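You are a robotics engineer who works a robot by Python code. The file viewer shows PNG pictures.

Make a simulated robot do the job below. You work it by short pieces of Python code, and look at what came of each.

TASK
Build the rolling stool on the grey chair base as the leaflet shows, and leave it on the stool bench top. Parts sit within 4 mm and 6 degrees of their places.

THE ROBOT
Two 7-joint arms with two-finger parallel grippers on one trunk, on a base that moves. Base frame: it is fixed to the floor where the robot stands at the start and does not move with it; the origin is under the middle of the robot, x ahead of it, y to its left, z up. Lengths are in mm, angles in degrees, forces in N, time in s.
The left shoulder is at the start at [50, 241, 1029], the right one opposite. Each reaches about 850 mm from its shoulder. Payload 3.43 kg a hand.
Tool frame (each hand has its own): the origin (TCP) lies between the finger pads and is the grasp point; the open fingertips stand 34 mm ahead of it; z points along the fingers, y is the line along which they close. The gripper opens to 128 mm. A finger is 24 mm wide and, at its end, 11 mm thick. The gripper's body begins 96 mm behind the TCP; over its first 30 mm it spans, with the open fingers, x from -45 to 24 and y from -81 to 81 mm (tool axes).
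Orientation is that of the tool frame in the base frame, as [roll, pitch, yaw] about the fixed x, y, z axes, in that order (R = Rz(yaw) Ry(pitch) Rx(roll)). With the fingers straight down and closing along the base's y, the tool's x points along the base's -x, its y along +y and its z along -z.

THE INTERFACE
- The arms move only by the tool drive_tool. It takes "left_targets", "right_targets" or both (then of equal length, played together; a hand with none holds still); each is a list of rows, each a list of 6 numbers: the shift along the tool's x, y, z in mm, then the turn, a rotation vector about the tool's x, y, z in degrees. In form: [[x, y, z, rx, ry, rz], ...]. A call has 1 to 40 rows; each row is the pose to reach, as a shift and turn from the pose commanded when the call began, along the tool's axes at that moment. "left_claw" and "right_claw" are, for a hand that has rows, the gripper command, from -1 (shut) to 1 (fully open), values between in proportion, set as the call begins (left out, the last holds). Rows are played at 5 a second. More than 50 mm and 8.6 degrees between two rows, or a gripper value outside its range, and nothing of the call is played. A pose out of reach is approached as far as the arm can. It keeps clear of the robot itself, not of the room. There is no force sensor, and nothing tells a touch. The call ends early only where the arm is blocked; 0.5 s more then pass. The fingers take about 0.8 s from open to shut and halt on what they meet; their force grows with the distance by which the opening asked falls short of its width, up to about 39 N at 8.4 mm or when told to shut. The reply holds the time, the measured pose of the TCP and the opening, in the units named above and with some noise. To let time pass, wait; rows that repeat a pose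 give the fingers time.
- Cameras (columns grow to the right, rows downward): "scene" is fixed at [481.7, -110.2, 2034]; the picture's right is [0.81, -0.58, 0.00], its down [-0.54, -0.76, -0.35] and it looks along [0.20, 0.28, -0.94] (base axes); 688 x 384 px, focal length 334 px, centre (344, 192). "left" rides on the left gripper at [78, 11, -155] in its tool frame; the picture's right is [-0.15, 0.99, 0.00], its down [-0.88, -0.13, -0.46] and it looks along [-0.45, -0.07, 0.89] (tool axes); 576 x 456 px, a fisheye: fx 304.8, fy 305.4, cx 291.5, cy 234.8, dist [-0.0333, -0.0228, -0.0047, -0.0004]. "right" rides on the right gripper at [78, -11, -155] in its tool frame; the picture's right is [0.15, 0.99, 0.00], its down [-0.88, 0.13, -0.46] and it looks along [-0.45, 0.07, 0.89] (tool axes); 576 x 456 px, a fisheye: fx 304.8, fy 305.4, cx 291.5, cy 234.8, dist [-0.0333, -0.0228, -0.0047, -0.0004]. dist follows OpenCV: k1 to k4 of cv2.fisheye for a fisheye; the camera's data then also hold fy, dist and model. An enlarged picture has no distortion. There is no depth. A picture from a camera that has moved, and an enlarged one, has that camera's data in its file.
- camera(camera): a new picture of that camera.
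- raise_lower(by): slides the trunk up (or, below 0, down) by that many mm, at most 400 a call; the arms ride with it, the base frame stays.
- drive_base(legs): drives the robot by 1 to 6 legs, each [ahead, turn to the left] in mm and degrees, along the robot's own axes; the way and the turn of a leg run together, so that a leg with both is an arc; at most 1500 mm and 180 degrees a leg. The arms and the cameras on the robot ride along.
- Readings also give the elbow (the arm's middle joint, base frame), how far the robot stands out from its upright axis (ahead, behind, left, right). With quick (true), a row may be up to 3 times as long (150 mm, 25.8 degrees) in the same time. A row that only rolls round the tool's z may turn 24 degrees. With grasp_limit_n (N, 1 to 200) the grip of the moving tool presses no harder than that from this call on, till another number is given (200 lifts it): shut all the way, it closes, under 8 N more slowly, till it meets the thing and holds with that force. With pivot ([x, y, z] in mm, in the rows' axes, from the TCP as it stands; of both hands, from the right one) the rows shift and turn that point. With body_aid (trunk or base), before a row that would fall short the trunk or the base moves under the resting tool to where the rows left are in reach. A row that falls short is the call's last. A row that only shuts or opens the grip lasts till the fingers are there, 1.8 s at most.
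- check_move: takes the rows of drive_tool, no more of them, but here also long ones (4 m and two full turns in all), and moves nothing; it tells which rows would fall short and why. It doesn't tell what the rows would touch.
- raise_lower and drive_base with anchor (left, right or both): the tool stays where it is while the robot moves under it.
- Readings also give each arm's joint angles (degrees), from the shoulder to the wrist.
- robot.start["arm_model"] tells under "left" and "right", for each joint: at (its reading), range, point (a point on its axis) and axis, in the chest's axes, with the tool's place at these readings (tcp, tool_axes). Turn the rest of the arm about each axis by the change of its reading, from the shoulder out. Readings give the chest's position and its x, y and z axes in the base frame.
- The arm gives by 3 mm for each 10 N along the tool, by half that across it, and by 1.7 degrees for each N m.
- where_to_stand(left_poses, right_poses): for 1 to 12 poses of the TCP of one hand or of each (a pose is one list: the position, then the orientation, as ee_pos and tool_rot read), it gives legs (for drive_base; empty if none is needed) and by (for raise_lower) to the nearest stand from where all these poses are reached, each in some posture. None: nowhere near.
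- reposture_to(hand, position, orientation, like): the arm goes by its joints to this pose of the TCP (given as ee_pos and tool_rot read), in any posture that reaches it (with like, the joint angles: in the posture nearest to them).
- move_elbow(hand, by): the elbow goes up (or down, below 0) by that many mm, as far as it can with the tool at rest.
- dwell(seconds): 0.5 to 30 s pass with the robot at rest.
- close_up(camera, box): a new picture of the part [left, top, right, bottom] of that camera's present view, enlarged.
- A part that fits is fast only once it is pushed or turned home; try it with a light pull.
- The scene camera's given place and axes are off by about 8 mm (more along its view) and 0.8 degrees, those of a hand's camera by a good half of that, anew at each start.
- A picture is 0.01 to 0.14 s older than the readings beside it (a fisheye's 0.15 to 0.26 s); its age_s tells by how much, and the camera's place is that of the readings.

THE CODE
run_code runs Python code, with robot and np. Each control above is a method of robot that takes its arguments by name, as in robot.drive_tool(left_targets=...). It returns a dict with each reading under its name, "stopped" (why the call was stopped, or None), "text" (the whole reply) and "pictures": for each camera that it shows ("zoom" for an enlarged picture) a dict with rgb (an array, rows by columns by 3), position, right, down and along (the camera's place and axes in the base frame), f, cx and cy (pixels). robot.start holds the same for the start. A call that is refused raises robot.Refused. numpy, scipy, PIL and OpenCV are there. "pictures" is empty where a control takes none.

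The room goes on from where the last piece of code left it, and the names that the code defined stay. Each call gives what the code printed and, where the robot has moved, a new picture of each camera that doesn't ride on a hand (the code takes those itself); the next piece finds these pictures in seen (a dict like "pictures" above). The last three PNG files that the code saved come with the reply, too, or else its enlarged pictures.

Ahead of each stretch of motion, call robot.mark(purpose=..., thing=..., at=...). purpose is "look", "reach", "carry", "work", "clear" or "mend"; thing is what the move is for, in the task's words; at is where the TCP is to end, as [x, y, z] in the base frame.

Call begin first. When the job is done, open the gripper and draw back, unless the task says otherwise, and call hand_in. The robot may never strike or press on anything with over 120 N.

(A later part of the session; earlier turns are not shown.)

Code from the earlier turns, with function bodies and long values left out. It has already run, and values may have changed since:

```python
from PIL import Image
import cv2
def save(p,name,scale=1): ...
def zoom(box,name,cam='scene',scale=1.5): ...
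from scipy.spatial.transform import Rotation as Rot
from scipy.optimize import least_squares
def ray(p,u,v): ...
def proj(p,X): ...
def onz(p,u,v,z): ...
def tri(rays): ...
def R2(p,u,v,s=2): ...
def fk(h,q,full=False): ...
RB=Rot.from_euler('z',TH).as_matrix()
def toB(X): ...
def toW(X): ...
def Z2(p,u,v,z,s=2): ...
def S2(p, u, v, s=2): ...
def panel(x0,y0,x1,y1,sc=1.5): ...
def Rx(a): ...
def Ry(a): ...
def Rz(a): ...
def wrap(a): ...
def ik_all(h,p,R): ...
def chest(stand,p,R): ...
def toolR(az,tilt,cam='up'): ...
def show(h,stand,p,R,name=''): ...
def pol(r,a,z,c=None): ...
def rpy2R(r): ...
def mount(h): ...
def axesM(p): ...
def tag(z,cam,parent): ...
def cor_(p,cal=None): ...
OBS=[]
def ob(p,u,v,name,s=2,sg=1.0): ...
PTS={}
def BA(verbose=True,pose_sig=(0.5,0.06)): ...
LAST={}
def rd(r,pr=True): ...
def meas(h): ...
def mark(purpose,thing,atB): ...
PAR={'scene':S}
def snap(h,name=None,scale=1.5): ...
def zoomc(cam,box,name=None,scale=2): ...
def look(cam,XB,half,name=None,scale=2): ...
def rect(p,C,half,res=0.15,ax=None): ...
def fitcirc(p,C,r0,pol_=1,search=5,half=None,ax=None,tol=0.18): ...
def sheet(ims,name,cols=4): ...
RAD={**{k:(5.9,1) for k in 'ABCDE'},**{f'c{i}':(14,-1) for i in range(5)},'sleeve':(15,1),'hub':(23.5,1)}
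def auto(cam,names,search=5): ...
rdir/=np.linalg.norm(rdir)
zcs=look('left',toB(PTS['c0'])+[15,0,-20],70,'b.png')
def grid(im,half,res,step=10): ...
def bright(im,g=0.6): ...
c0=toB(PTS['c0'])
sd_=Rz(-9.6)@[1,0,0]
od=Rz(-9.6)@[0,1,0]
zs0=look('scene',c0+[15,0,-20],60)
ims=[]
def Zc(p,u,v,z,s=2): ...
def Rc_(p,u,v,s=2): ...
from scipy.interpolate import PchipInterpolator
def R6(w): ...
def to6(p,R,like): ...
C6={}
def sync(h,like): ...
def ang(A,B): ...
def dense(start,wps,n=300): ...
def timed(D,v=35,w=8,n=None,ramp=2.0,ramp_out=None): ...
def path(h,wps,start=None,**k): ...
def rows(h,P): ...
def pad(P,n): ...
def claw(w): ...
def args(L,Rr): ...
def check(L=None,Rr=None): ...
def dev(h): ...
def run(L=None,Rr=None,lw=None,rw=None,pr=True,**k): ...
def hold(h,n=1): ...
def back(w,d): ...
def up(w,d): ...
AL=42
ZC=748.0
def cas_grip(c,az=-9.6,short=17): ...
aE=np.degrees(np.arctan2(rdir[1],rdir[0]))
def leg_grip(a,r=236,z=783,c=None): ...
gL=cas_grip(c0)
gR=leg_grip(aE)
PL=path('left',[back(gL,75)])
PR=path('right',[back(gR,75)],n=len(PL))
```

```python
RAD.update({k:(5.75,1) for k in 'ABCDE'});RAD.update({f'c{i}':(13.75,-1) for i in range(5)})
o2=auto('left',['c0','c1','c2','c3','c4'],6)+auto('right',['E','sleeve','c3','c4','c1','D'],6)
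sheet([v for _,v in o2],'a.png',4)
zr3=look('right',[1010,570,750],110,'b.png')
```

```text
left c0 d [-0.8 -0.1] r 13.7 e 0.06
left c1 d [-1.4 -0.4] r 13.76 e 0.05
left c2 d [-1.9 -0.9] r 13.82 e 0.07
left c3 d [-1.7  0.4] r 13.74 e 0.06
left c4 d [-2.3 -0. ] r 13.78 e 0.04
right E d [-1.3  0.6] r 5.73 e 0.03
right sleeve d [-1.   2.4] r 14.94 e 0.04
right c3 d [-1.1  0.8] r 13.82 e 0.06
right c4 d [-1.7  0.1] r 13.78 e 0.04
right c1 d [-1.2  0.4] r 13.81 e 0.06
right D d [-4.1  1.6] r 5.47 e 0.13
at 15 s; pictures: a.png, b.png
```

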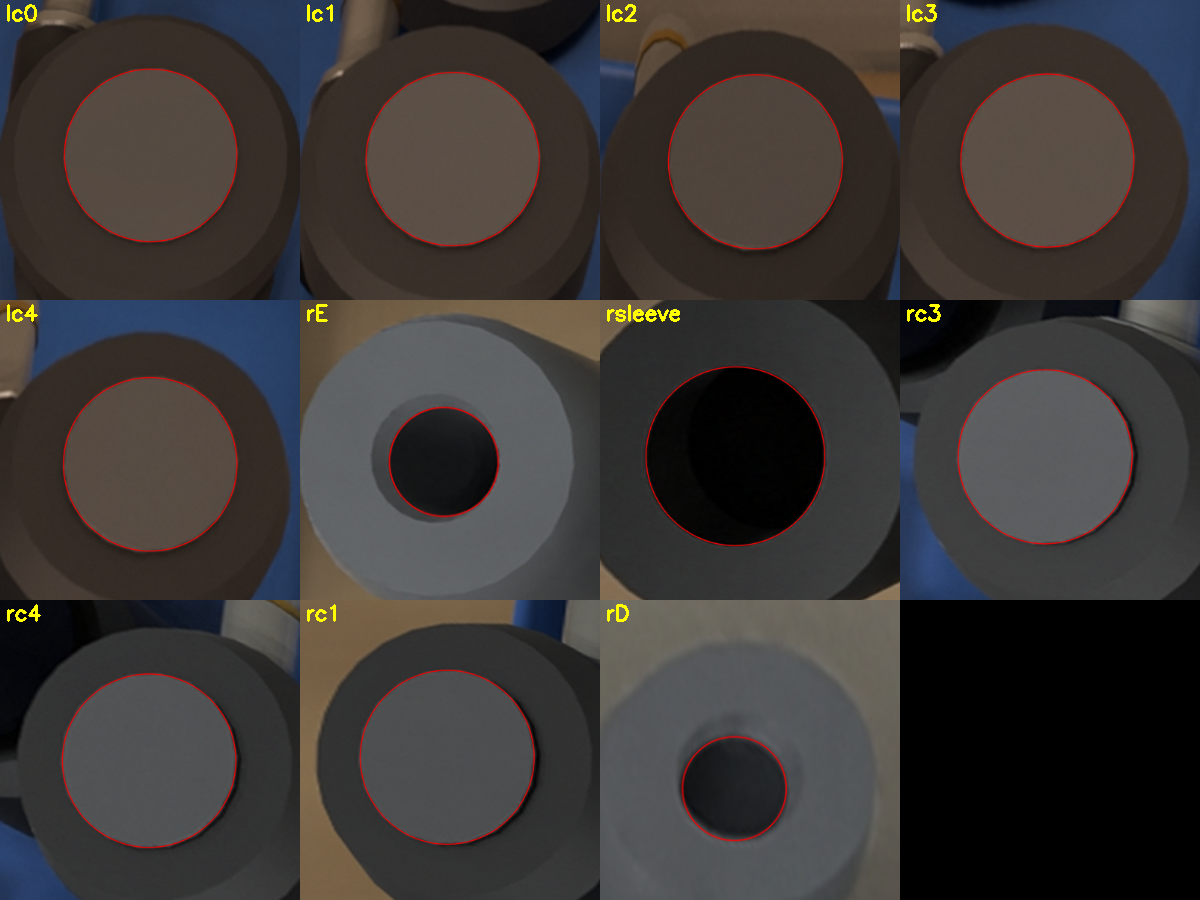

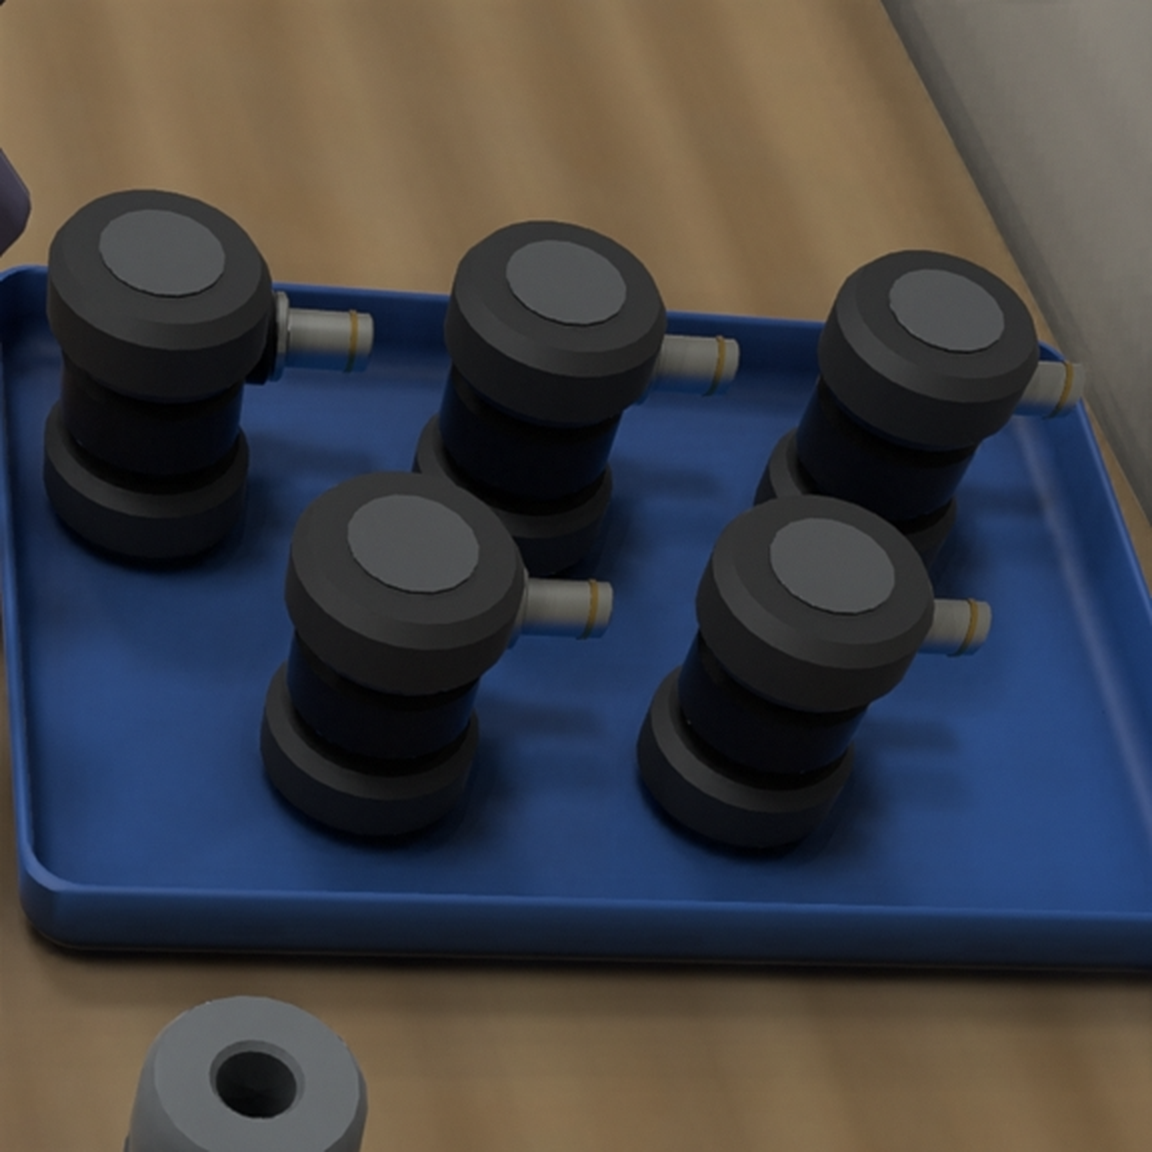

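```python
for i,(o,v) in enumerate(o2):
    if i!=10: OBS.append(o)
BA(pose_sig=(0.7,0.08))
CM=dict(off=20.2,top=25.0,tip=54.5,ring=49.7,col=33.0)
def circ(c,a,b,r,n=48):
    t=np.linspace(0,2*np.pi,n);return np.asarray(c,float)+r*(np.cos(t)[:,None]*np.asarray(a,float)+np.sin(t)[:,None]*np.asarray(b,float))
ex,ey,ez=np.eye(3)
def castor_wire():
    o=CM['off'];W=[circ([0,0,CM['top']],ex,ey,13.75)]+[circ([0,0,z],ex,ey,25) for z in (21.5,12.3,-12.3,-21.5)]
    W+=[circ([s,o,0],ey,ez,r) for s,r in((CM['tip'],5.5),(CM['ring'],5.8),(CM['col'],5.5),(CM['col'],7.6))]
    return W
def overlay(p,wires,scale=2,g=0.7,cols=None,crop=None):
    im=cv2.resize(bright(p['rgb'],g),None,fx=scale,fy=scale,interpolation=cv2.INTER_CUBIC);q=cor_(p)
    for i,w in enumerate(wires):
        m=(proj(q,toW(w))+.5)*scale-.5
        cv2.polylines(im,[np.round(m*16).astype(np.int32)],False,(255,0,0) if cols is None else cols[i],1,cv2.LINE_AA,4)
    return im
def place(W,p,R): return [p+w@R.T for w in W]
c0=toB(PTS['c0']);T0=(c0-[0,0,25],Rz(-9.6))
zA=look('left',c0+[18,5,-20],45);zB=look('right',c0+[18,5,-20],45);zC=zs0
ims=[cv2.resize(overlay(z_,place(castor_wire(),*T0),1.25),(720,720)) for z_ in (zA,zB)]
sheet(ims,'a.png',2)
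```

```text
scene [0.66, -1.1, 0.73, -0.26, 0.22, 0.1] +- [1.78, 1.93, 2.39, 0.08, 0.07, 0.06]
left [3.4, 3.16, 12.33, -0.38, 0.11, -0.04] +- [0.29, 0.39, 1.31, 0.08, 0.08, 0.07]
right [-1.16, -2.81, -0.97, -0.14, -0.25, -0.09] +- [0.23, 0.4, 1.41, 0.07, 0.05, 0.05]
g [  11.4   64.7   33.7   23.2   29.2 -105.1   53.3] cost 35.78159138975859 102
pose errs [[-0.61, 1.04, -0.03, 0.02, 0.03, 0.01], [-0.53, -0.02, 0.15, 0.02, 0.0, -0.09], [-0.13, 0.17, 0.48, -0.05, -0.01, 0.1], [-0.11, -0.49, 0.21, -0.04, -0.01, -0.01], [0.38, 0.04, 0.06, 0.06, -0.08, -0.0], [0.62, -0.41, -1.02, 0.02, 0.04, -0.19], [0.37, -0.18, -0.01, -0.05, -0.09, 0.04]]
bad [('right', 'c0', [-2.2, 0.2])]
A [569.8 275.9 822.9] [0.6 0.5 1.4]
B [569.8 -73.9 822.9] [0.8 0.7 1.4]
C [ 902.4 -181.9  822.8] [0.9 0.8 1.4]
D [1107.9  101.1  822.7] [0.9 0.7 1.4]
E [902.3 384.  822.7] [0.6 0.6 1.3]
blkNL [ 820.6 -288.5  779.7] [1.3 1.1 2.2]
blkNLb [ 821.3 -289.   719.4] [1.4 1.1 2.9]
blkNR [ 821.2 -388.4  777.9] [1.4 1.2 2.2]
c0 [947.8 646.5 773.2] [0.6 0.6 1.3]
c1 [1038.8  634.5  773.3] [0.6 0.6 1.3]
c2 [1129.7  622.6  773.4] [0.7 0.7 1.3]
c3 [982.4 556.5 773.1] [0.6 0.5 1.3]
c4 [1073.4  544.6  773.2] [0.7 0.6 1.3]
cFL [1225.7  916.2  721.2] [3.3 5.3 3. ]
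cNL [431.5 915.9 721.2] [1.9 3.2 3. ]
cNR [ 434.2 -712.3  721.2] [2.5 3.5 3. ]
hub [810.5 101.1 781.8] [0.7 0.6 1.5]
led [ 158.9   -0.7 1013.6] [ 6.4  1.5 12.6]
lifttip [ 870.2 -338.  1045.4] [1.4 1.1 2. ]
s1 [152.   83.5 827.9] [1.3 1.3 2.2]
s2 [156.4  29.  827.9] [1.3 1.4 2.2]
s3 [ 105.3 -116.9  827.9] [1.4 1.6 2.2]
sleeve [724.4 533.3 824. ] [0.5 0.4 1.3]
at 15 s; pictures: a.png
```

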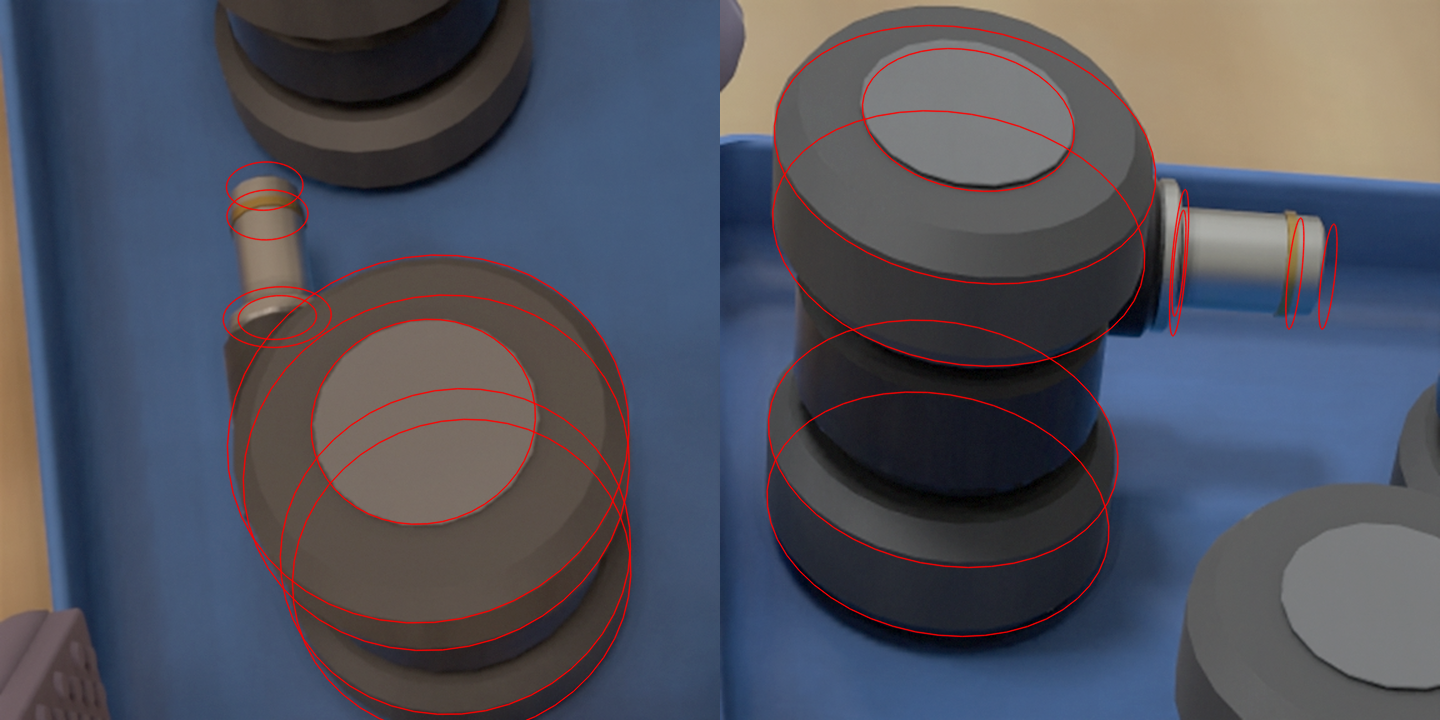

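```python
CM.update(off=20.0,tip=53.0,ring=48.4,col=32.5)
def best(h):
    p,R=meas(h);p2=toB(PAR[h]['tool'][0]);R2x=RB.T@PAR[h]['tool'][1]
    assert np.linalg.norm(p-p2)<6
    return (p+p2)/2,Rot.from_matrix([R,R2x]).mean().as_matrix()
def resync(h):
    p,R=best(h);C6[h]=to6(p,R,C6[h])
resync('left');resync('right');print(C6)
HUB=toB(PTS['hub'])*[1,1,0];aE=72.0
gL=cas_grip(c0,-9.9);gR=leg_grip(aE)
PL=path('left',[gL],v=25);PR=path('right',[gR],n=len(PL))
run(PL,PR)
mark('reach','first castor and the chair base leg',gL[:3])
run(hold('left'),hold('right'),lw=0,rw=0)
snap('left','a.png');snap('right','b.png');
```

```text
{'left': array([888.8, 658.4, 813.9,  -9.5,  42.3,   0.4]), 'right': array([868.5, 275.4, 835.4,  72.2,  44.9,   0.2])}
t 16.9 chest z 1028.6
   left [935.7 649.  762. ] dev [-1.1 -0.9  1.4] [-0.2  0.   0.3] w 68.2 q [-52, 118, 22, 100, 53, -25, -111] elb [ 576.  815. 1106.]
   right [884.5 324.5 784. ] dev [ 1. -1.  1.] [-0.1  0.1  0.1] w 62.0 q [82, 0, -89, 39, 122, -57, 119] elb [552.  62. 983.]
t 18.1 chest z 1028.6
   left [935.7 649.  762.1] dev [-1.1 -0.9  1.5] [-0.2  0.   0.2] w 49.0 q [-52, 118, 21, 100, 54, -25, -111] elb [ 576.  815. 1106.]
   right [884.5 324.5 784.1] dev [ 1.  -1.   1.1] [ 0.2 -0.1  0. ] w 37.8 q [81, 0, -89, 40, 122, -57, 119] elb [551.  60. 983.]
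at 18 s; pictures: scene, a.png, b.png
```

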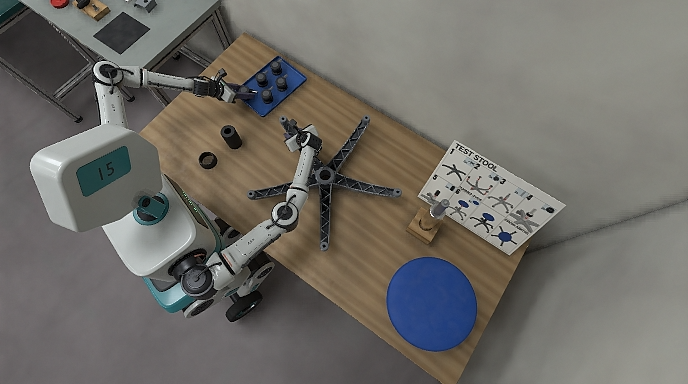

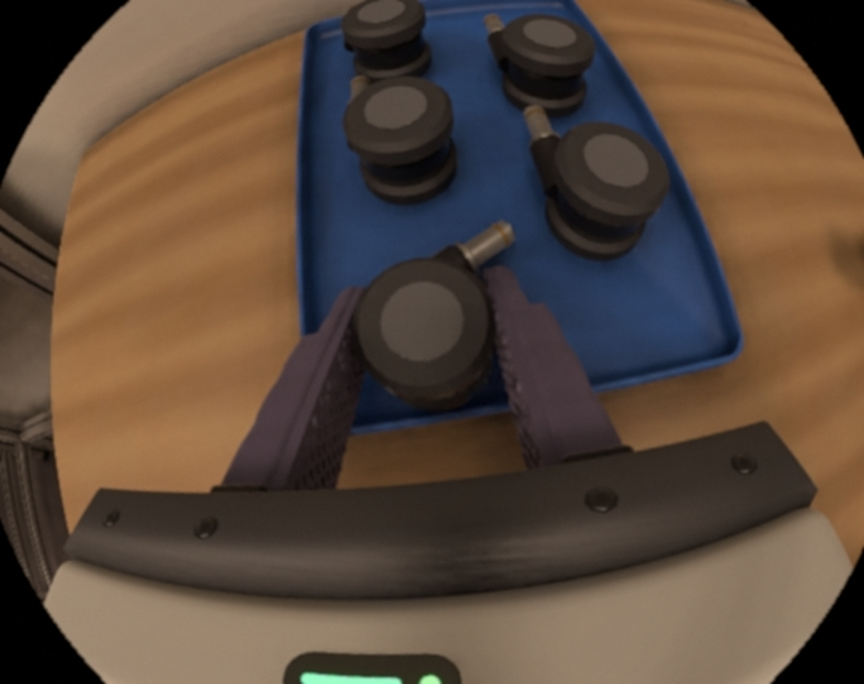

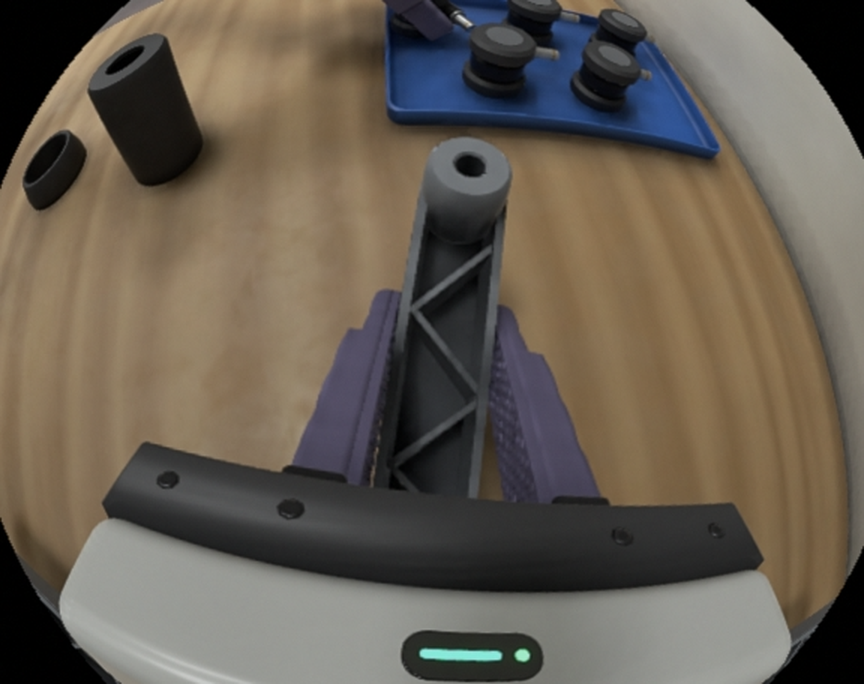

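```python
zA2=look('left',c0+[18,-5,-15],50,'a.png');zB2=look('right',c0+[18,5,-20],60,'b.png')
zcap2=look('left',c0,30);zcap1=o2[0][0][0]
ims=[]
for z_ in (zcap1,zcap2):
    Xc,r,e,vis=fitcirc(z_,c0,13.75,-1,5);im,X=rect(z_,Xc,28,0.08);g=cv2.GaussianBlur(im.astype(np.float32).mean(2),(0,0),1.5)
    an=np.radians(np.arange(0,360,1.));rr=(np.arange(12.5,15,0.02)/0.08)[:,None]
    G=cv2.remap(g,(350+rr*np.cos(an)).astype(np.float32),(350+rr*np.sin(an)).astype(np.float32),cv2.INTER_LINEAR);d=np.maximum(-np.gradient(G,axis=0),0)**4;re=(d*rr).sum(0)/d.sum(0)*0.08
    F=np.fft.rfft(re);k=8+np.argmax(np.abs(F[8:60]));print(Xc,r,'n',k,'amp',np.abs(F[k])/180,'phase',-np.degrees(np.angle(F[k]))/k)
    ims.append(bright(im,.6))
sheet(ims,'c.png',2)
```

```text
[947.6 646.2 773.2] 13.703620972832663 n 18 amp 0.08920890450946731 phase -2.5308529009995535
[941.9 642.9 773.2] 15.063599591071334 n 13 amp 0.27242597196465423 phase -3.0043825819212313
at 18 s; pictures: a.png, b.png, c.png
```

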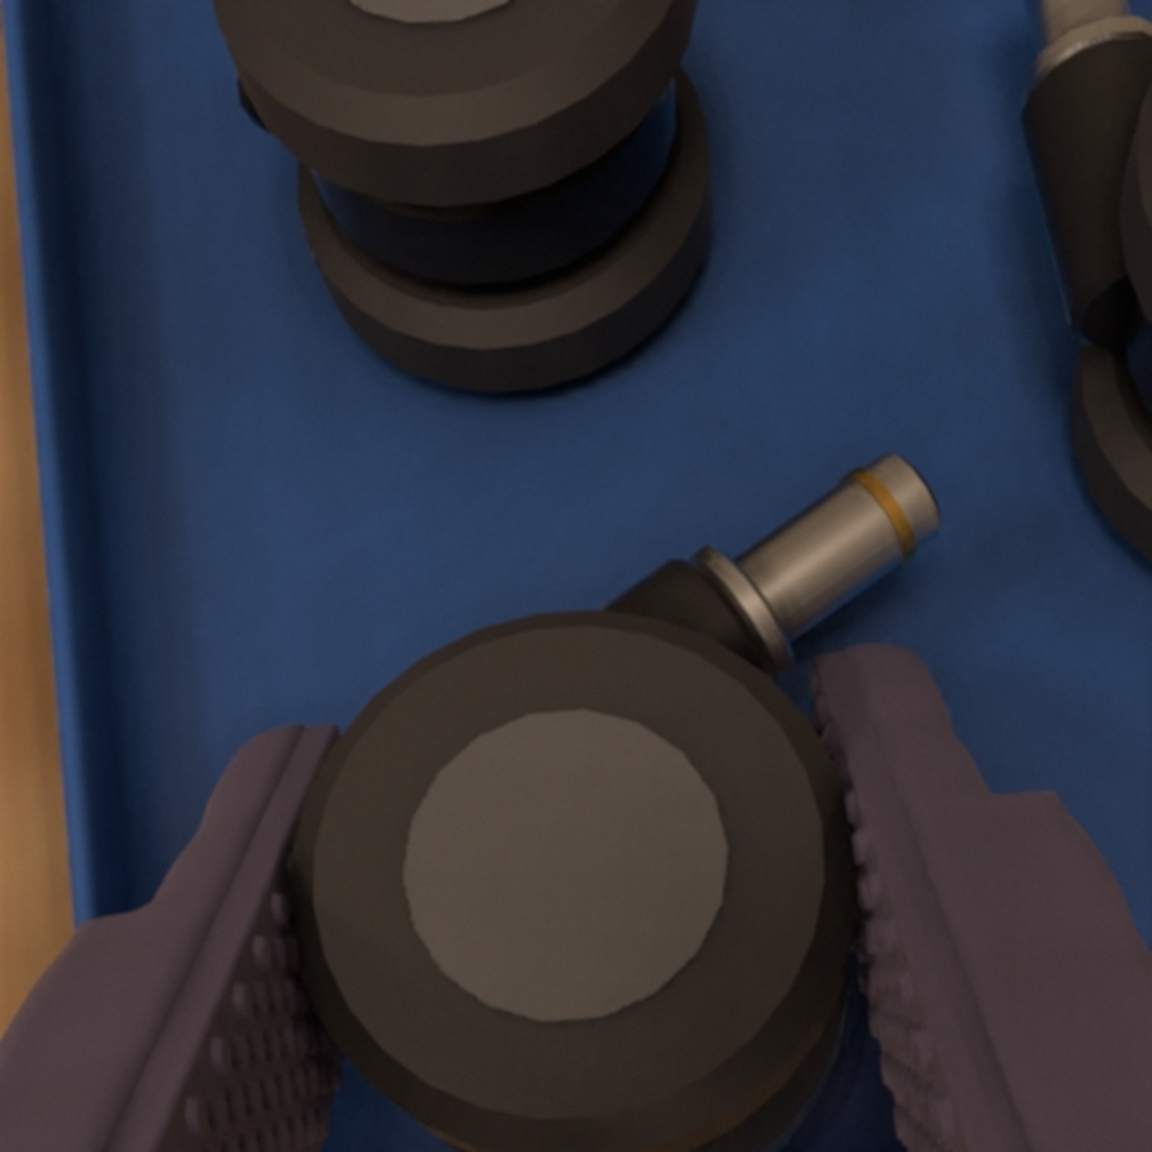

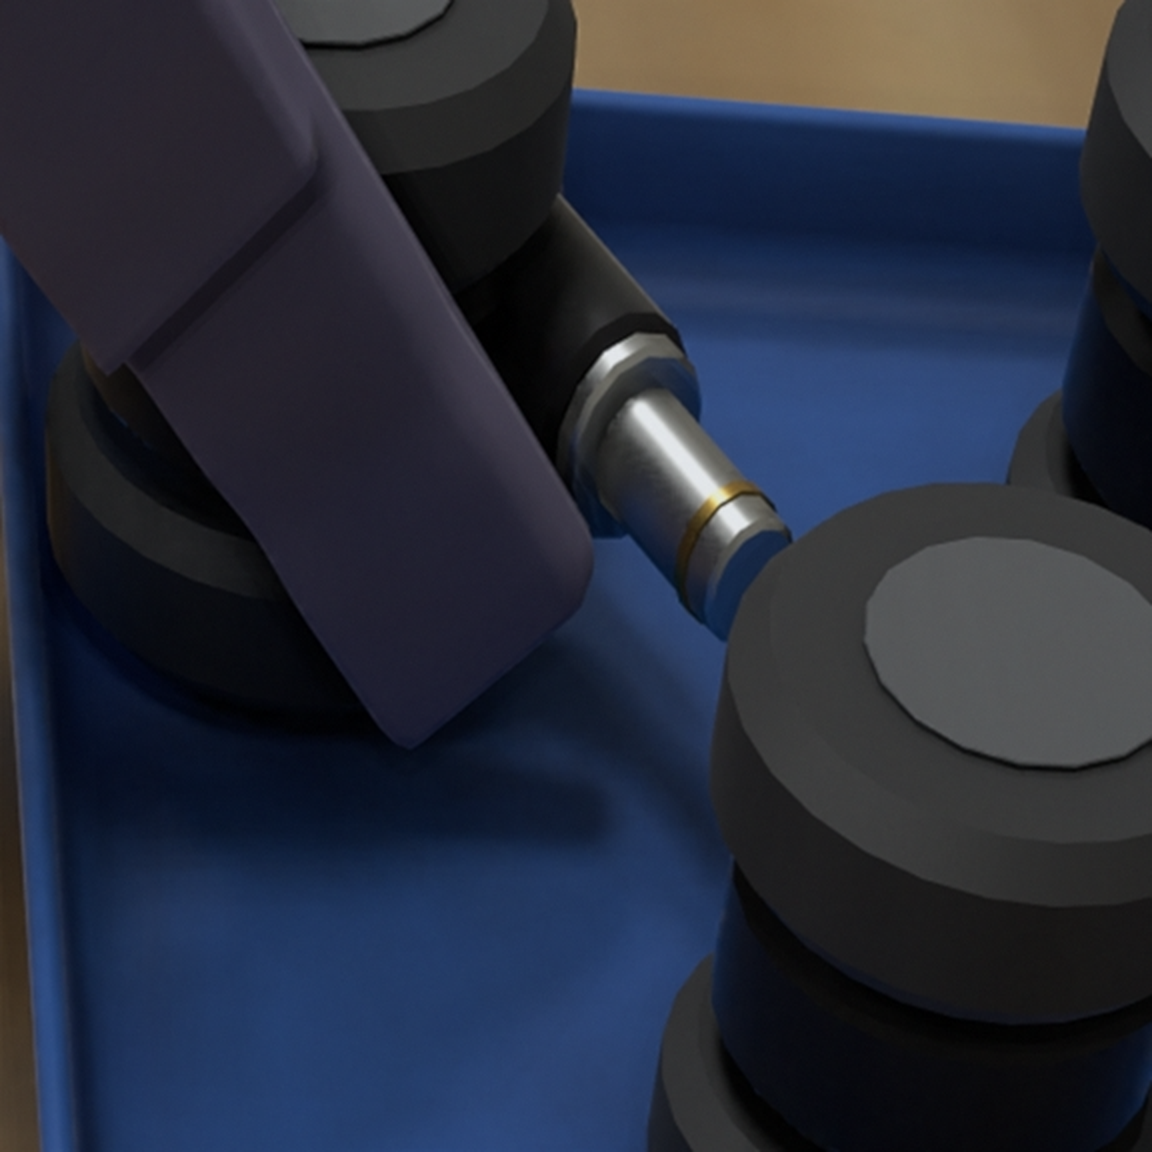

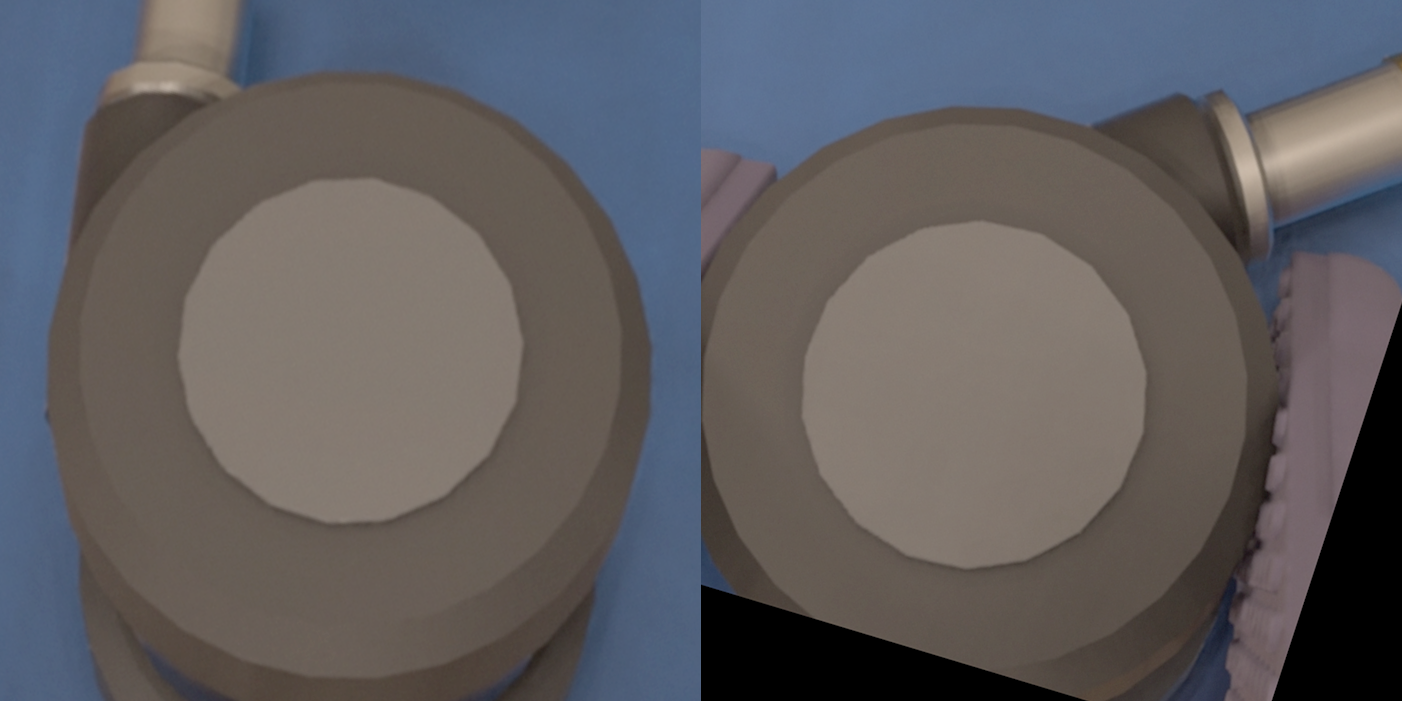

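```python
def phase(z_,C,r0,pol_,rng,kk=(8,60),mask=None):
    im,X=rect(z_,C,28,0.08);g=cv2.GaussianBlur(im.astype(np.float32).mean(2),(0,0),1.5)
    an=np.radians(np.arange(0,360,1.));rr=(np.arange(r0-rng,r0+rng,0.02)/0.08)[:,None]
    # bench azimuth a: image x=-sin a, y=-cos a
    G=cv2.remap(g,(350-rr*np.sin(an)).astype(np.float32),(350-rr*np.cos(an)).astype(np.float32),cv2.INTER_LINEAR);d=np.maximum(pol_*np.gradient(G,axis=0),0)**4;re=(d*rr).sum(0)/d.sum(0)*0.08
    from scipy.ndimage import gaussian_filter1d
    re=np.clip(re-gaussian_filter1d(re,8,mode='wrap'),-.2,.2)
    F=np.fft.rfft(re);k=kk[0]+np.argmax(np.abs(F[kk[0]:kk[1]]));return k,round(np.abs(F[k])/180,3),round((-np.degrees(np.angle(F[k]))/k)%(360/k),1)
X1=fitcirc(zcap1,c0,13.75,-1,5)[0];X2,r,e,_=fitcirc(zA2,c0+[-9,-1,0],13.75,-1,5);print(X1,X2,r,e)
print('cap before',phase(zcap1,X1,13.7,-1,.8),'after',phase(zA2,X2,13.7,-1,.8))
print('rim before',phase(zcap1,X1-[0,0,.8],21.6,-1,.8,(15,50)),'after',phase(zA2,X2-[0,0,.8],21.6,-1,.8,(15,50)))
for j in (1,3,4): z_=o2[j][0][0];Xj=fitcirc(z_,toB(PTS[f'c{j}']),13.75,-1,4)[0];print(j,phase(z_,Xj,13.7,-1,.8),phase(z_,Xj-[0,0,.8],21.6,-1,.8,(15,50)))
a=Zc(zA2,915,492,748);b=Zc(zA2,765,597,748);print(a,b,np.degrees(np.arctan2(*(a-b)[1::-1])))
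ims=[cv2.resize(overlay(z_,place(castor_wire(),X2-[0,0,25],Rz(-71)),1.25),(720,720)) for z_ in (zA2,zB2)]
sheet(ims,'a.png',2)
```

```text
[947.6 646.2 773.2] [938.4 649.1 773.2] 13.754663480593619 0.0326729106465901
cap before (np.int64(18), np.float64(0.085), np.float64(12.5)) after (np.int64(18), np.float64(0.078), np.float64(17.4))
rim before (np.int64(28), np.float64(0.03), np.float64(5.3)) after (np.int64(28), np.float64(0.052), np.float64(4.7))
1 (np.int64(18), np.float64(0.076), np.float64(12.5)) (np.int64(15), np.float64(nan), np.float64(nan))
3 (np.int64(18), np.float64(0.077), np.float64(12.2)) (np.int64(15), np.float64(nan), np.float64(nan))
4 (np.int64(18), np.float64(0.076), np.float64(12.4)) (np.int64(15), np.float64(nan), np.float64(nan))
[974.9 604.6 748. ] [968.4 622.7 748. ] -70.41893934840952
at 18 s; pictures: a.png
```

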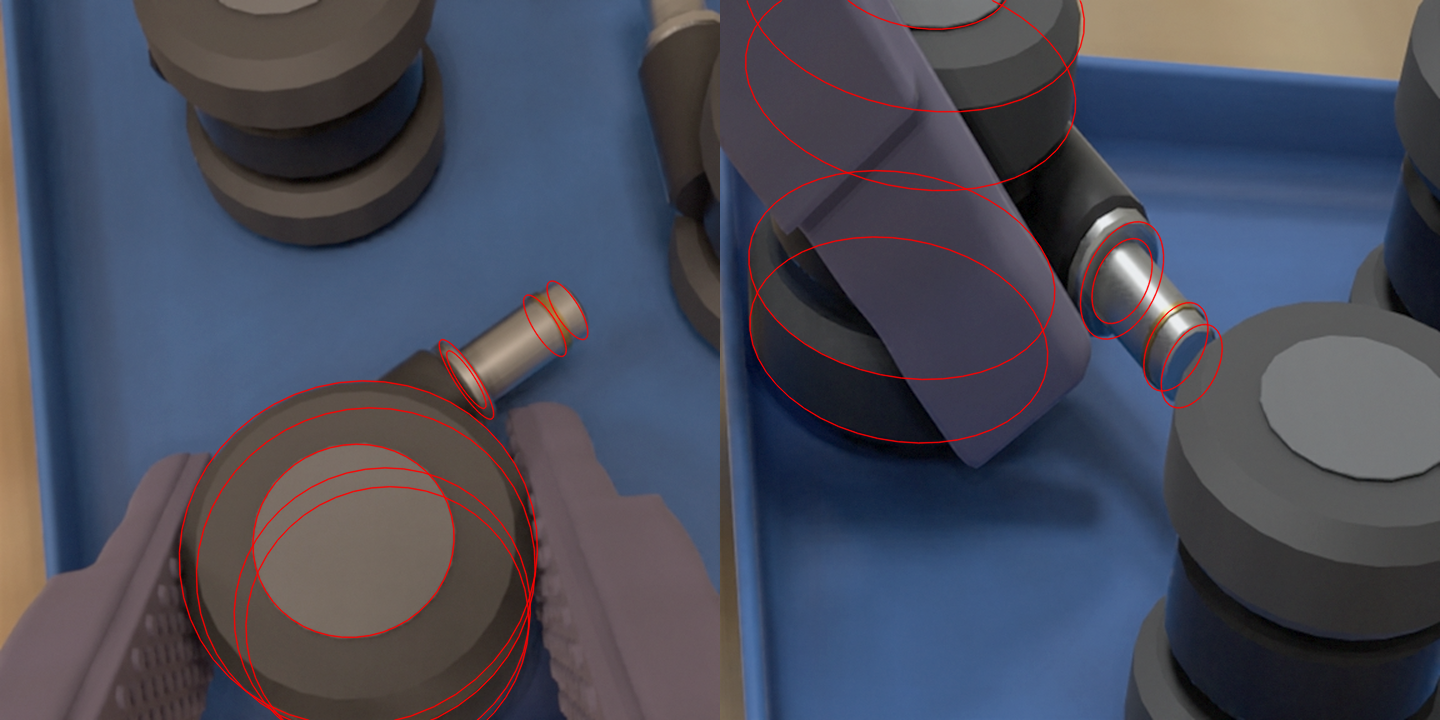

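```python
STAND=(268.5,367.5,-15.3,1028.6)
def ins_R(psi,legaz=72,al=AL):
    rh=Rz(legaz)@ex;a=Rz(legaz+90)@ex;f=-np.cos(np.radians(psi))*ez-np.sin(np.radians(psi))*rh
    z=np.sin(np.radians(al))*f-np.cos(np.radians(al))*a;x=np.cos(np.radians(al))*f+np.sin(np.radians(al))*a
    return np.stack([x,np.cross(z,x),z],1)
for psi in (35,45,60,73):
    R=ins_R(psi);p=pol(317.5,72,870)-17*R[:,2];print(psi,to6(p,R,np.array([0,0,0,-40,60,-220.])));show('left',STAND,p,R,'  ins')
for i in range(5):
    for az in (-10,20):
        w=cas_grip(toB(PTS[f'c{i}']),az);show('left',STAND,w[:3],R6(w),f'c{i} az{az}')
```

```text
35 [ 898.6  413.1  879.3  -45.3   56.8 -223.3]
  ins | psi -27..144 best 24 m34 [32, 25, -5, 110, 45, -81, 36] | psi -15..144 best 36 m34 [34, 34, -13, 110, -129, 73, -137]
45 [ 899.1  414.6  878.   -50.5   61.8 -233.4]
  ins | psi -27..150 best 18 m35 [29, 21, 1, 109, 51, -78, 35] | psi -21..150 best 36 m35 [30, 36, -10, 109, -122, 66, -136]
60 [ 899.6  416.3  875.7  -55.9   70.5 -246.8]
  ins | psi -27..153 best 12 m39 [25, 17, 8, 105, 60, -74, 34] | psi -27..153 best 51 m39 [28, 47, -18, 105, -104, 45, -133]
73 [ 899.9  417.3  873.3  -58.7   78.7 -257.2]
  ins | psi -27..156 best 15 m42 [21, 19, 9, 102, 72, -65, 35] | psi -27..156 best 102 m40 [88, 68, -107, 102, 37, 11, 123]
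c0 az-10 | psi -27..165 best 99 m39 [83, 76, -99, 100, 55, -41, -133] | psi 3..162 best 99 m39 [83, 76, -99, 100, -125, 41, 47]
c0 az20 | psi -9..153 best 90 m43 [70, 65, -82, 101, 38, -72, -98] | psi -27..153 best 105 m28 [96, 63, -115, 101, -136, 64, 91]
c1 az-10 | psi -27..159 best 108 m28 [94, 59, -114, 76, 73, -33, -144] | psi 6..159 best 96 m51 [80, 61, -92, 76, -113, 40, 32]
c1 az20 | psi -18..135 best 93 m52 [79, 51, -91, 75, 45, -63, -106] | psi -27..135 best 105 m36 [91, 50, -109, 75, -128, 57, 79]
c2 az-10 | psi -27..141 best -27 m21 [65, 12, 35, 35, -8, -59, 151] | psi 6..141 best 48 m33 [66, 33, -38, 35, -130, 51, -4]
c2 az20 | psi -27..144 best 39 m30 [67, 22, -33, 32, 14, -59, -142] | psi -27..144 best 81 m30 [77, 29, -78, 32, -132, 53, 50]
c3 az-10 | psi -27..150 best 96 m48 [82, 61, -95, 94, 50, -48, -124] | psi 18..150 best 102 m36 [90, 60, -107, 94, -128, 45, 60]
c3 az20 | psi -27..135 best 99 m44 [87, 48, -102, 90, 44, -71, -89] | psi -27..135 best 108 m32 [95, 46, -115, 90, -131, 67, 96]
c4 az-10 | psi -27..135 best 108 m34 [91, 44, -111, 65, 71, -36, -138] | psi 18..135 best 96 m48 [82, 46, -95, 65, -116, 42, 38]
c4 az20 | psi -27..141 best 93 m52 [82, 34, -93, 59, 47, -63, -106] | psi -27..141 best 105 m39 [88, 33, -107, 59, -125, 59, 79]
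at 18 s; pictures: none, as the robot has not moved
```

```python
def cas_grip(c,az,short=17,al=AL): return back(np.r_[c[0],c[1],ZC,az,al,0.],short)
resync('left')
gL=cas_grip(X2,-9.9);print(gL-C6['left'])
mark('mend','first castor',gL[:3])
run(hold('left'),lw=58,pr=False)
run(path('left',[gL],n=2),pr=False)
run(hold('left'),lw=0)
snap('left')
zA3=look('left',X2+[15,-10,-15],50)
X3,r,e,_=fitcirc(zA3,X2,13.75,-1,4);print(X3,r,e)
Image.fromarray(overlay(zA3,place(castor_wire(),X3-[0,0,25],Rz(-71)),1.5)).save('a.png')
pL,RL=best('left');print('castor centre in tool',RL.T@(X3-[0,0,25]-pL))
Rins=ins_R(73);Sins=pol(297.5,72,823.7)
def carry(c_start,R_start,c_end,R_end,ct,lift=70,n=120):
    rv=Rot.from_matrix(R_end@R_start.T).as_rotvec();t=np.linspace(0,1,n)
    zt=max(c_end[2]+15,c_start[2]+lift)
    Cc=PchipInterpolator([0,.2,.7,1],np.array([c_start,c_start+[-8,0,lift*.8],np.r_[c_start[:2]*.2+c_end[:2]*.8,zt],c_end]))(t)
    k=np.clip((t-.1)/.9,0,1);return Cc,[Rot.from_rotvec(rv*x).as_matrix()@R_start for x in k]
def D6(Ps,Rs,like):
    out=[]
    for p,R in zip(Ps,Rs): like=to6(p,R,like);out.append(like)
    return np.array(out)
ct=np.array([0,0,17.]);R_s=R6(C6['left']);c_s=C6['left'][:3]+R_s@ct
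Cc,Rs=carry(c_s,R_s,pol(317.5,72,823.7+53+25),Rins,ct)
D=D6([c-R@ct for c,R in zip(Cc,Rs)],Rs,C6['left']);PL=timed(D);print(len(PL),PL[-1])
def track(h,P,q0=None,stand=None,every=2):
    q=np.array(LAST[h+'_joint angles'] if q0 is None else q0);worst=999
    for i,w in enumerate(P):
        r=ik_all(h,*chest(stand or STAND,w[:3],R6(w)))
        if r is None or len(r[0])==0: print(i,'none');continue
        Q,EL,PS,mg=r;j=np.argmin((((Q-q)*[1,1,1,1,.5,1,.5])**2).sum(1)+np.maximum(0,25-mg)**2);jump=np.abs(Q[j]-q).max();q=Q[j];worst=min(worst,mg[j])
        if i%every==0 or i==len(P)-1 or jump>30: print(i,np.round(q).astype(int).tolist(),'psi',PS[j],'jump',round(jump))
    return q
track('left',PL);check(PL)
```

```text
[-8.4  1.8 -1.2 -0.1  0.1  0.3]
t 20.8 chest z 1028.6
   left [928.4 652.4 760.6] dev [ 1.2  1.3 -0. ] [-0.1  0.2  0.4] w 48.8 q [-51, 116, 21, 102, 52, -26, -110] elb [ 571.  822. 1102.]
   right [884.9 324.3 784.1] dev [ 1.5 -1.2  1.1] [ 0.2 -0.4 -0.4] w 37.7 q [81, 1, -89, 41, 122, -56, 120] elb [555.  56. 983.]
[940.7 649.5 773.2] 13.84954174803506 0.06575296004569124
castor centre in tool [ 0.5  0.3 17.7]
20 [899.9 417.3 905.  -58.7  78.7 102.8]
0 [-48, 115, 19, 103, 53, -27, -112] psi 123.0 jump 3
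2 [-38, 110, 16, 109, 49, -30, -120] psi 117.0 jump 8
4 [-30, 103, 11, 114, 36, -30, -128] psi 111.0 jump 6
6 [-30, 102, 13, 119, 24, -30, -131] psi 108.0 jump 7
8 [-34, 109, 15, 122, 5, -30, -121] psi 114.0 jump 9
10 [-38, 117, 18, 122, -11, -31, -114] psi 120.0 jump 8
12 [-45, 119, 24, 120, -25, -29, -116] psi 120.0 jump 8
14 [-47, 121, 23, 116, -48, -26, -107] psi 123.0 jump 13
16 [-48, 126, 20, 111, -73, -28, -93] psi 129.0 jump 12
18 [-50, 131, 17, 105, -91, -33, -85] psi 135.0 jump 7
19 [-50, 131, 18, 104, -94, -33, -84] psi 135.0 jump 3
every row is in reach
at 21 s; pictures: scene, a.png
```

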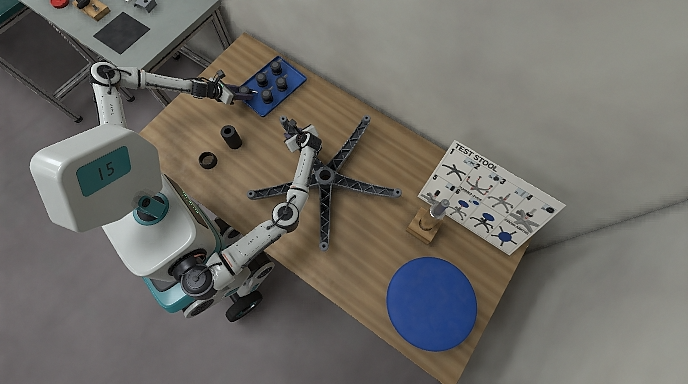

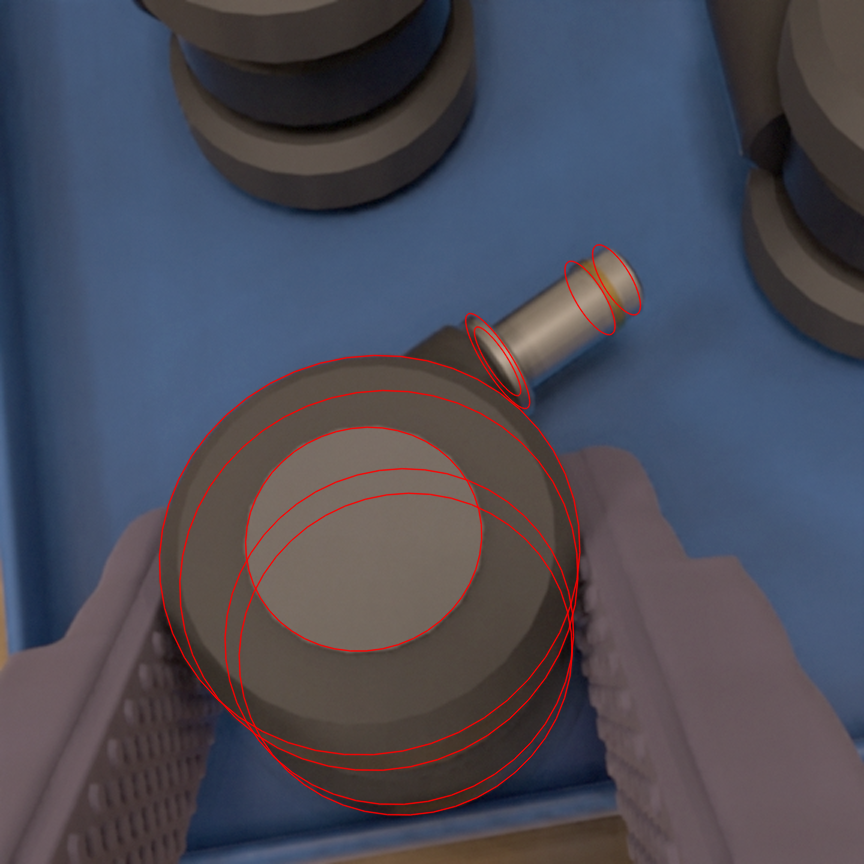

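```python
from scipy.spatial import cKDTree
def boxpts(lo,hi,st=8):
    g=[np.linspace(a,b,max(2,int(np.ceil((b-a)/st))+1)) for a,b in zip(lo,hi)];P=np.stack(np.meshgrid(*g,indexing='ij'),-1).reshape(-1,3)
    return P[np.any(np.isclose(P,lo)|np.isclose(P,hi),1)]
def cylpts(c,r,z0,z1,st=8):
    return np.vstack([circ([c[0],c[1],z],ex,ey,r,max(8,int(6.3*r/st))) for z in np.linspace(z0,z1,max(2,int((z1-z0)/st)+1))]+[circ([c[0],c[1],z],ex,ey,r*k,12) for z in(z0,z1) for k in(.3,.65)])
def handpts(h,w,fingers=True):
    s=1 if h=='left' else -1
    P=[boxpts([-45,-81,-126],[24,81,-96]),boxpts([-55,-70,-165],[30,70,-126]),cylpts([0,0],42,-280,-165),boxpts([62,11*s-20,-195],[105,11*s+20,-140]),boxpts([30,-10,-195],[70,20,-175])]
    if fingers:
        for k in(1,-1):
            P+=[boxpts([-12,w/2,0],[12,w/2+11,34],6)*[1,k,1],boxpts([-12,w/2,-96],[12,w/2+19,0],6)*[1,k,1]]
    return np.vstack(P)
def hp(h,w6,w,fingers=True): return w6[:3]+handpts(h,w,fingers)@R6(w6).T
PROF=np.array([[36,720,765,24],[80,724,766,22],[140,736,768,20],[200,753,779,19],[240,767,791,18.5],[280,783,803,17],[298,788,809,16]])
def basepts(castors=()):
    """base lying upside down, hub axis at origin, bench z; leg 0 along +x"""
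    P=[cylpts([0,0],37,720,782)]
    for k in range(5):
        Q=[np.array([[r,y,z] for y in np.array([-1,0,1])*np.interp(r,PROF[:,0],PROF[:,3]) for z in np.linspace(np.interp(r,PROF[:,0],PROF[:,1]),np.interp(r,PROF[:,0],PROF[:,2]),4)]) for r in np.arange(36,299,8)]
        Q.append(cylpts([297.5,0],16.5,788,823.7))
        if k in castors: Q.append(np.vstack([circ([317.5,y,856.2],ex,ez,25,20) for y in(-25,-12,0,12,25)]))
        P.append(np.vstack(Q)@Rz(72*k).T)
    return np.vstack(P)
ENV={'sleeve':cylpts([724.4,533.3],30,720,824),'ring':cylpts([590,562],33,720,752),'lift':np.vstack([cylpts([870,-338],25,720,950),cylpts([870,-338],14,950,1046),boxpts([821,-389,720],[921,-289,780])])}
def clear(h,P,w,extra={},fingers=True,table=True):
    E={**ENV,**extra};out={}
    for n,pts in E.items():
        T=cKDTree(pts);d=[T.query(hp(h,x,w,fingers))[0].min() for x in P];out[n]=(round(min(d)),int(np.argmin(d)))
    zz_=[(lambda q:np.min(np.where(q[:,0]>425,q[:,2],9999)))(hp(h,x,w,fingers))-720 for x in P];out['bench']=(round(min(zz_)),int(np.argmin(zz_)))
    print(h,out)
def baseW(a,cast=(),c=None): return basepts(cast)@Rz(a).T+(HUB if c is None else c)
def traypts(ids): return np.vstack([cylpts(toB(PTS[f'c{i}']),25,723,773) for i in ids])
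resync('left');ct=RL.T@(X3-[0,0,25]-pL);R_s=R6(C6['left']);c_s=C6['left'][:3]+R_s@ct
Cc,Rs=carry(c_s,R_s,pol(317.5,72,823.7+53+18),Rins,ct)
D=D6([c-R@ct for c,R in zip(Cc,Rs)],Rs,C6['left']);PL=timed(D)
clear('left',PL,49,{'right':hp('right',C6['right'],38),'base':baseW(72),'tray':traypts([1,2,3,4])})
seat=[to6(pol(317.5,72,823.7+z)-ins_R(ps)@ct,ins_R(ps),PL[-1]) for ps,z in((73,45),(60,45),(45,45),(45,32),(45,20))]
for s_ in seat: clear('left',[s_],49,{'right':hp('right',C6['right'],38),'base':baseW(72)})
```

```text
left {'sleeve': (39, 10), 'ring': (161, 19), 'lift': (678, 19), 'right': (84, 19), 'base': (32, 19), 'tray': (38, 0), 'bench': (17, 0)}
left {'sleeve': (26, 0), 'ring': (141, 0), 'lift': (673, 0), 'right': (74, 0), 'base': (6, 0), 'bench': (89, 0)}
left {'sleeve': (34, 0), 'ring': (154, 0), 'lift': (667, 0), 'right': (80, 0), 'base': (8, 0), 'bench': (108, 0)}
left {'sleeve': (44, 0), 'ring': (168, 0), 'lift': (661, 0), 'right': (88, 0), 'base': (16, 0), 'bench': (110, 0)}
left {'sleeve': (31, 0), 'ring': (157, 0), 'lift': (659, 0), 'right': (79, 0), 'base': (8, 0), 'bench': (97, 0)}
left {'sleeve': (20, 0), 'ring': (148, 0), 'lift': (658, 0), 'right': (71, 0), 'base': (8, 0), 'bench': (85, 0)}
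at 21 s; pictures: none, as the robot has not moved
```

```python
mark('carry','first castor',PL[-1][:3])
run(PL)
snap('left','a.png');snap('right','b.png');
```

```text
t 25.3 chest z 1030.5
   left [897.6 417.9 897.4] dev [-2.4 -0.1 -1.2] [ 0.3  0.1 -0.2] w 48.8 q [-58, 123, 30, 103, -103, -24, -82] elb [ 597.  795. 1112.]
   right [885.1 323.2 783.3] dev [ 1.7 -2.3  0.3] [ 0.2 -0.5 -0.4] w 37.7 q [81, 1, -89, 41, 122, -55, 120] elb [554.  58. 984.]
at 25 s; pictures: scene, a.png, b.png
```

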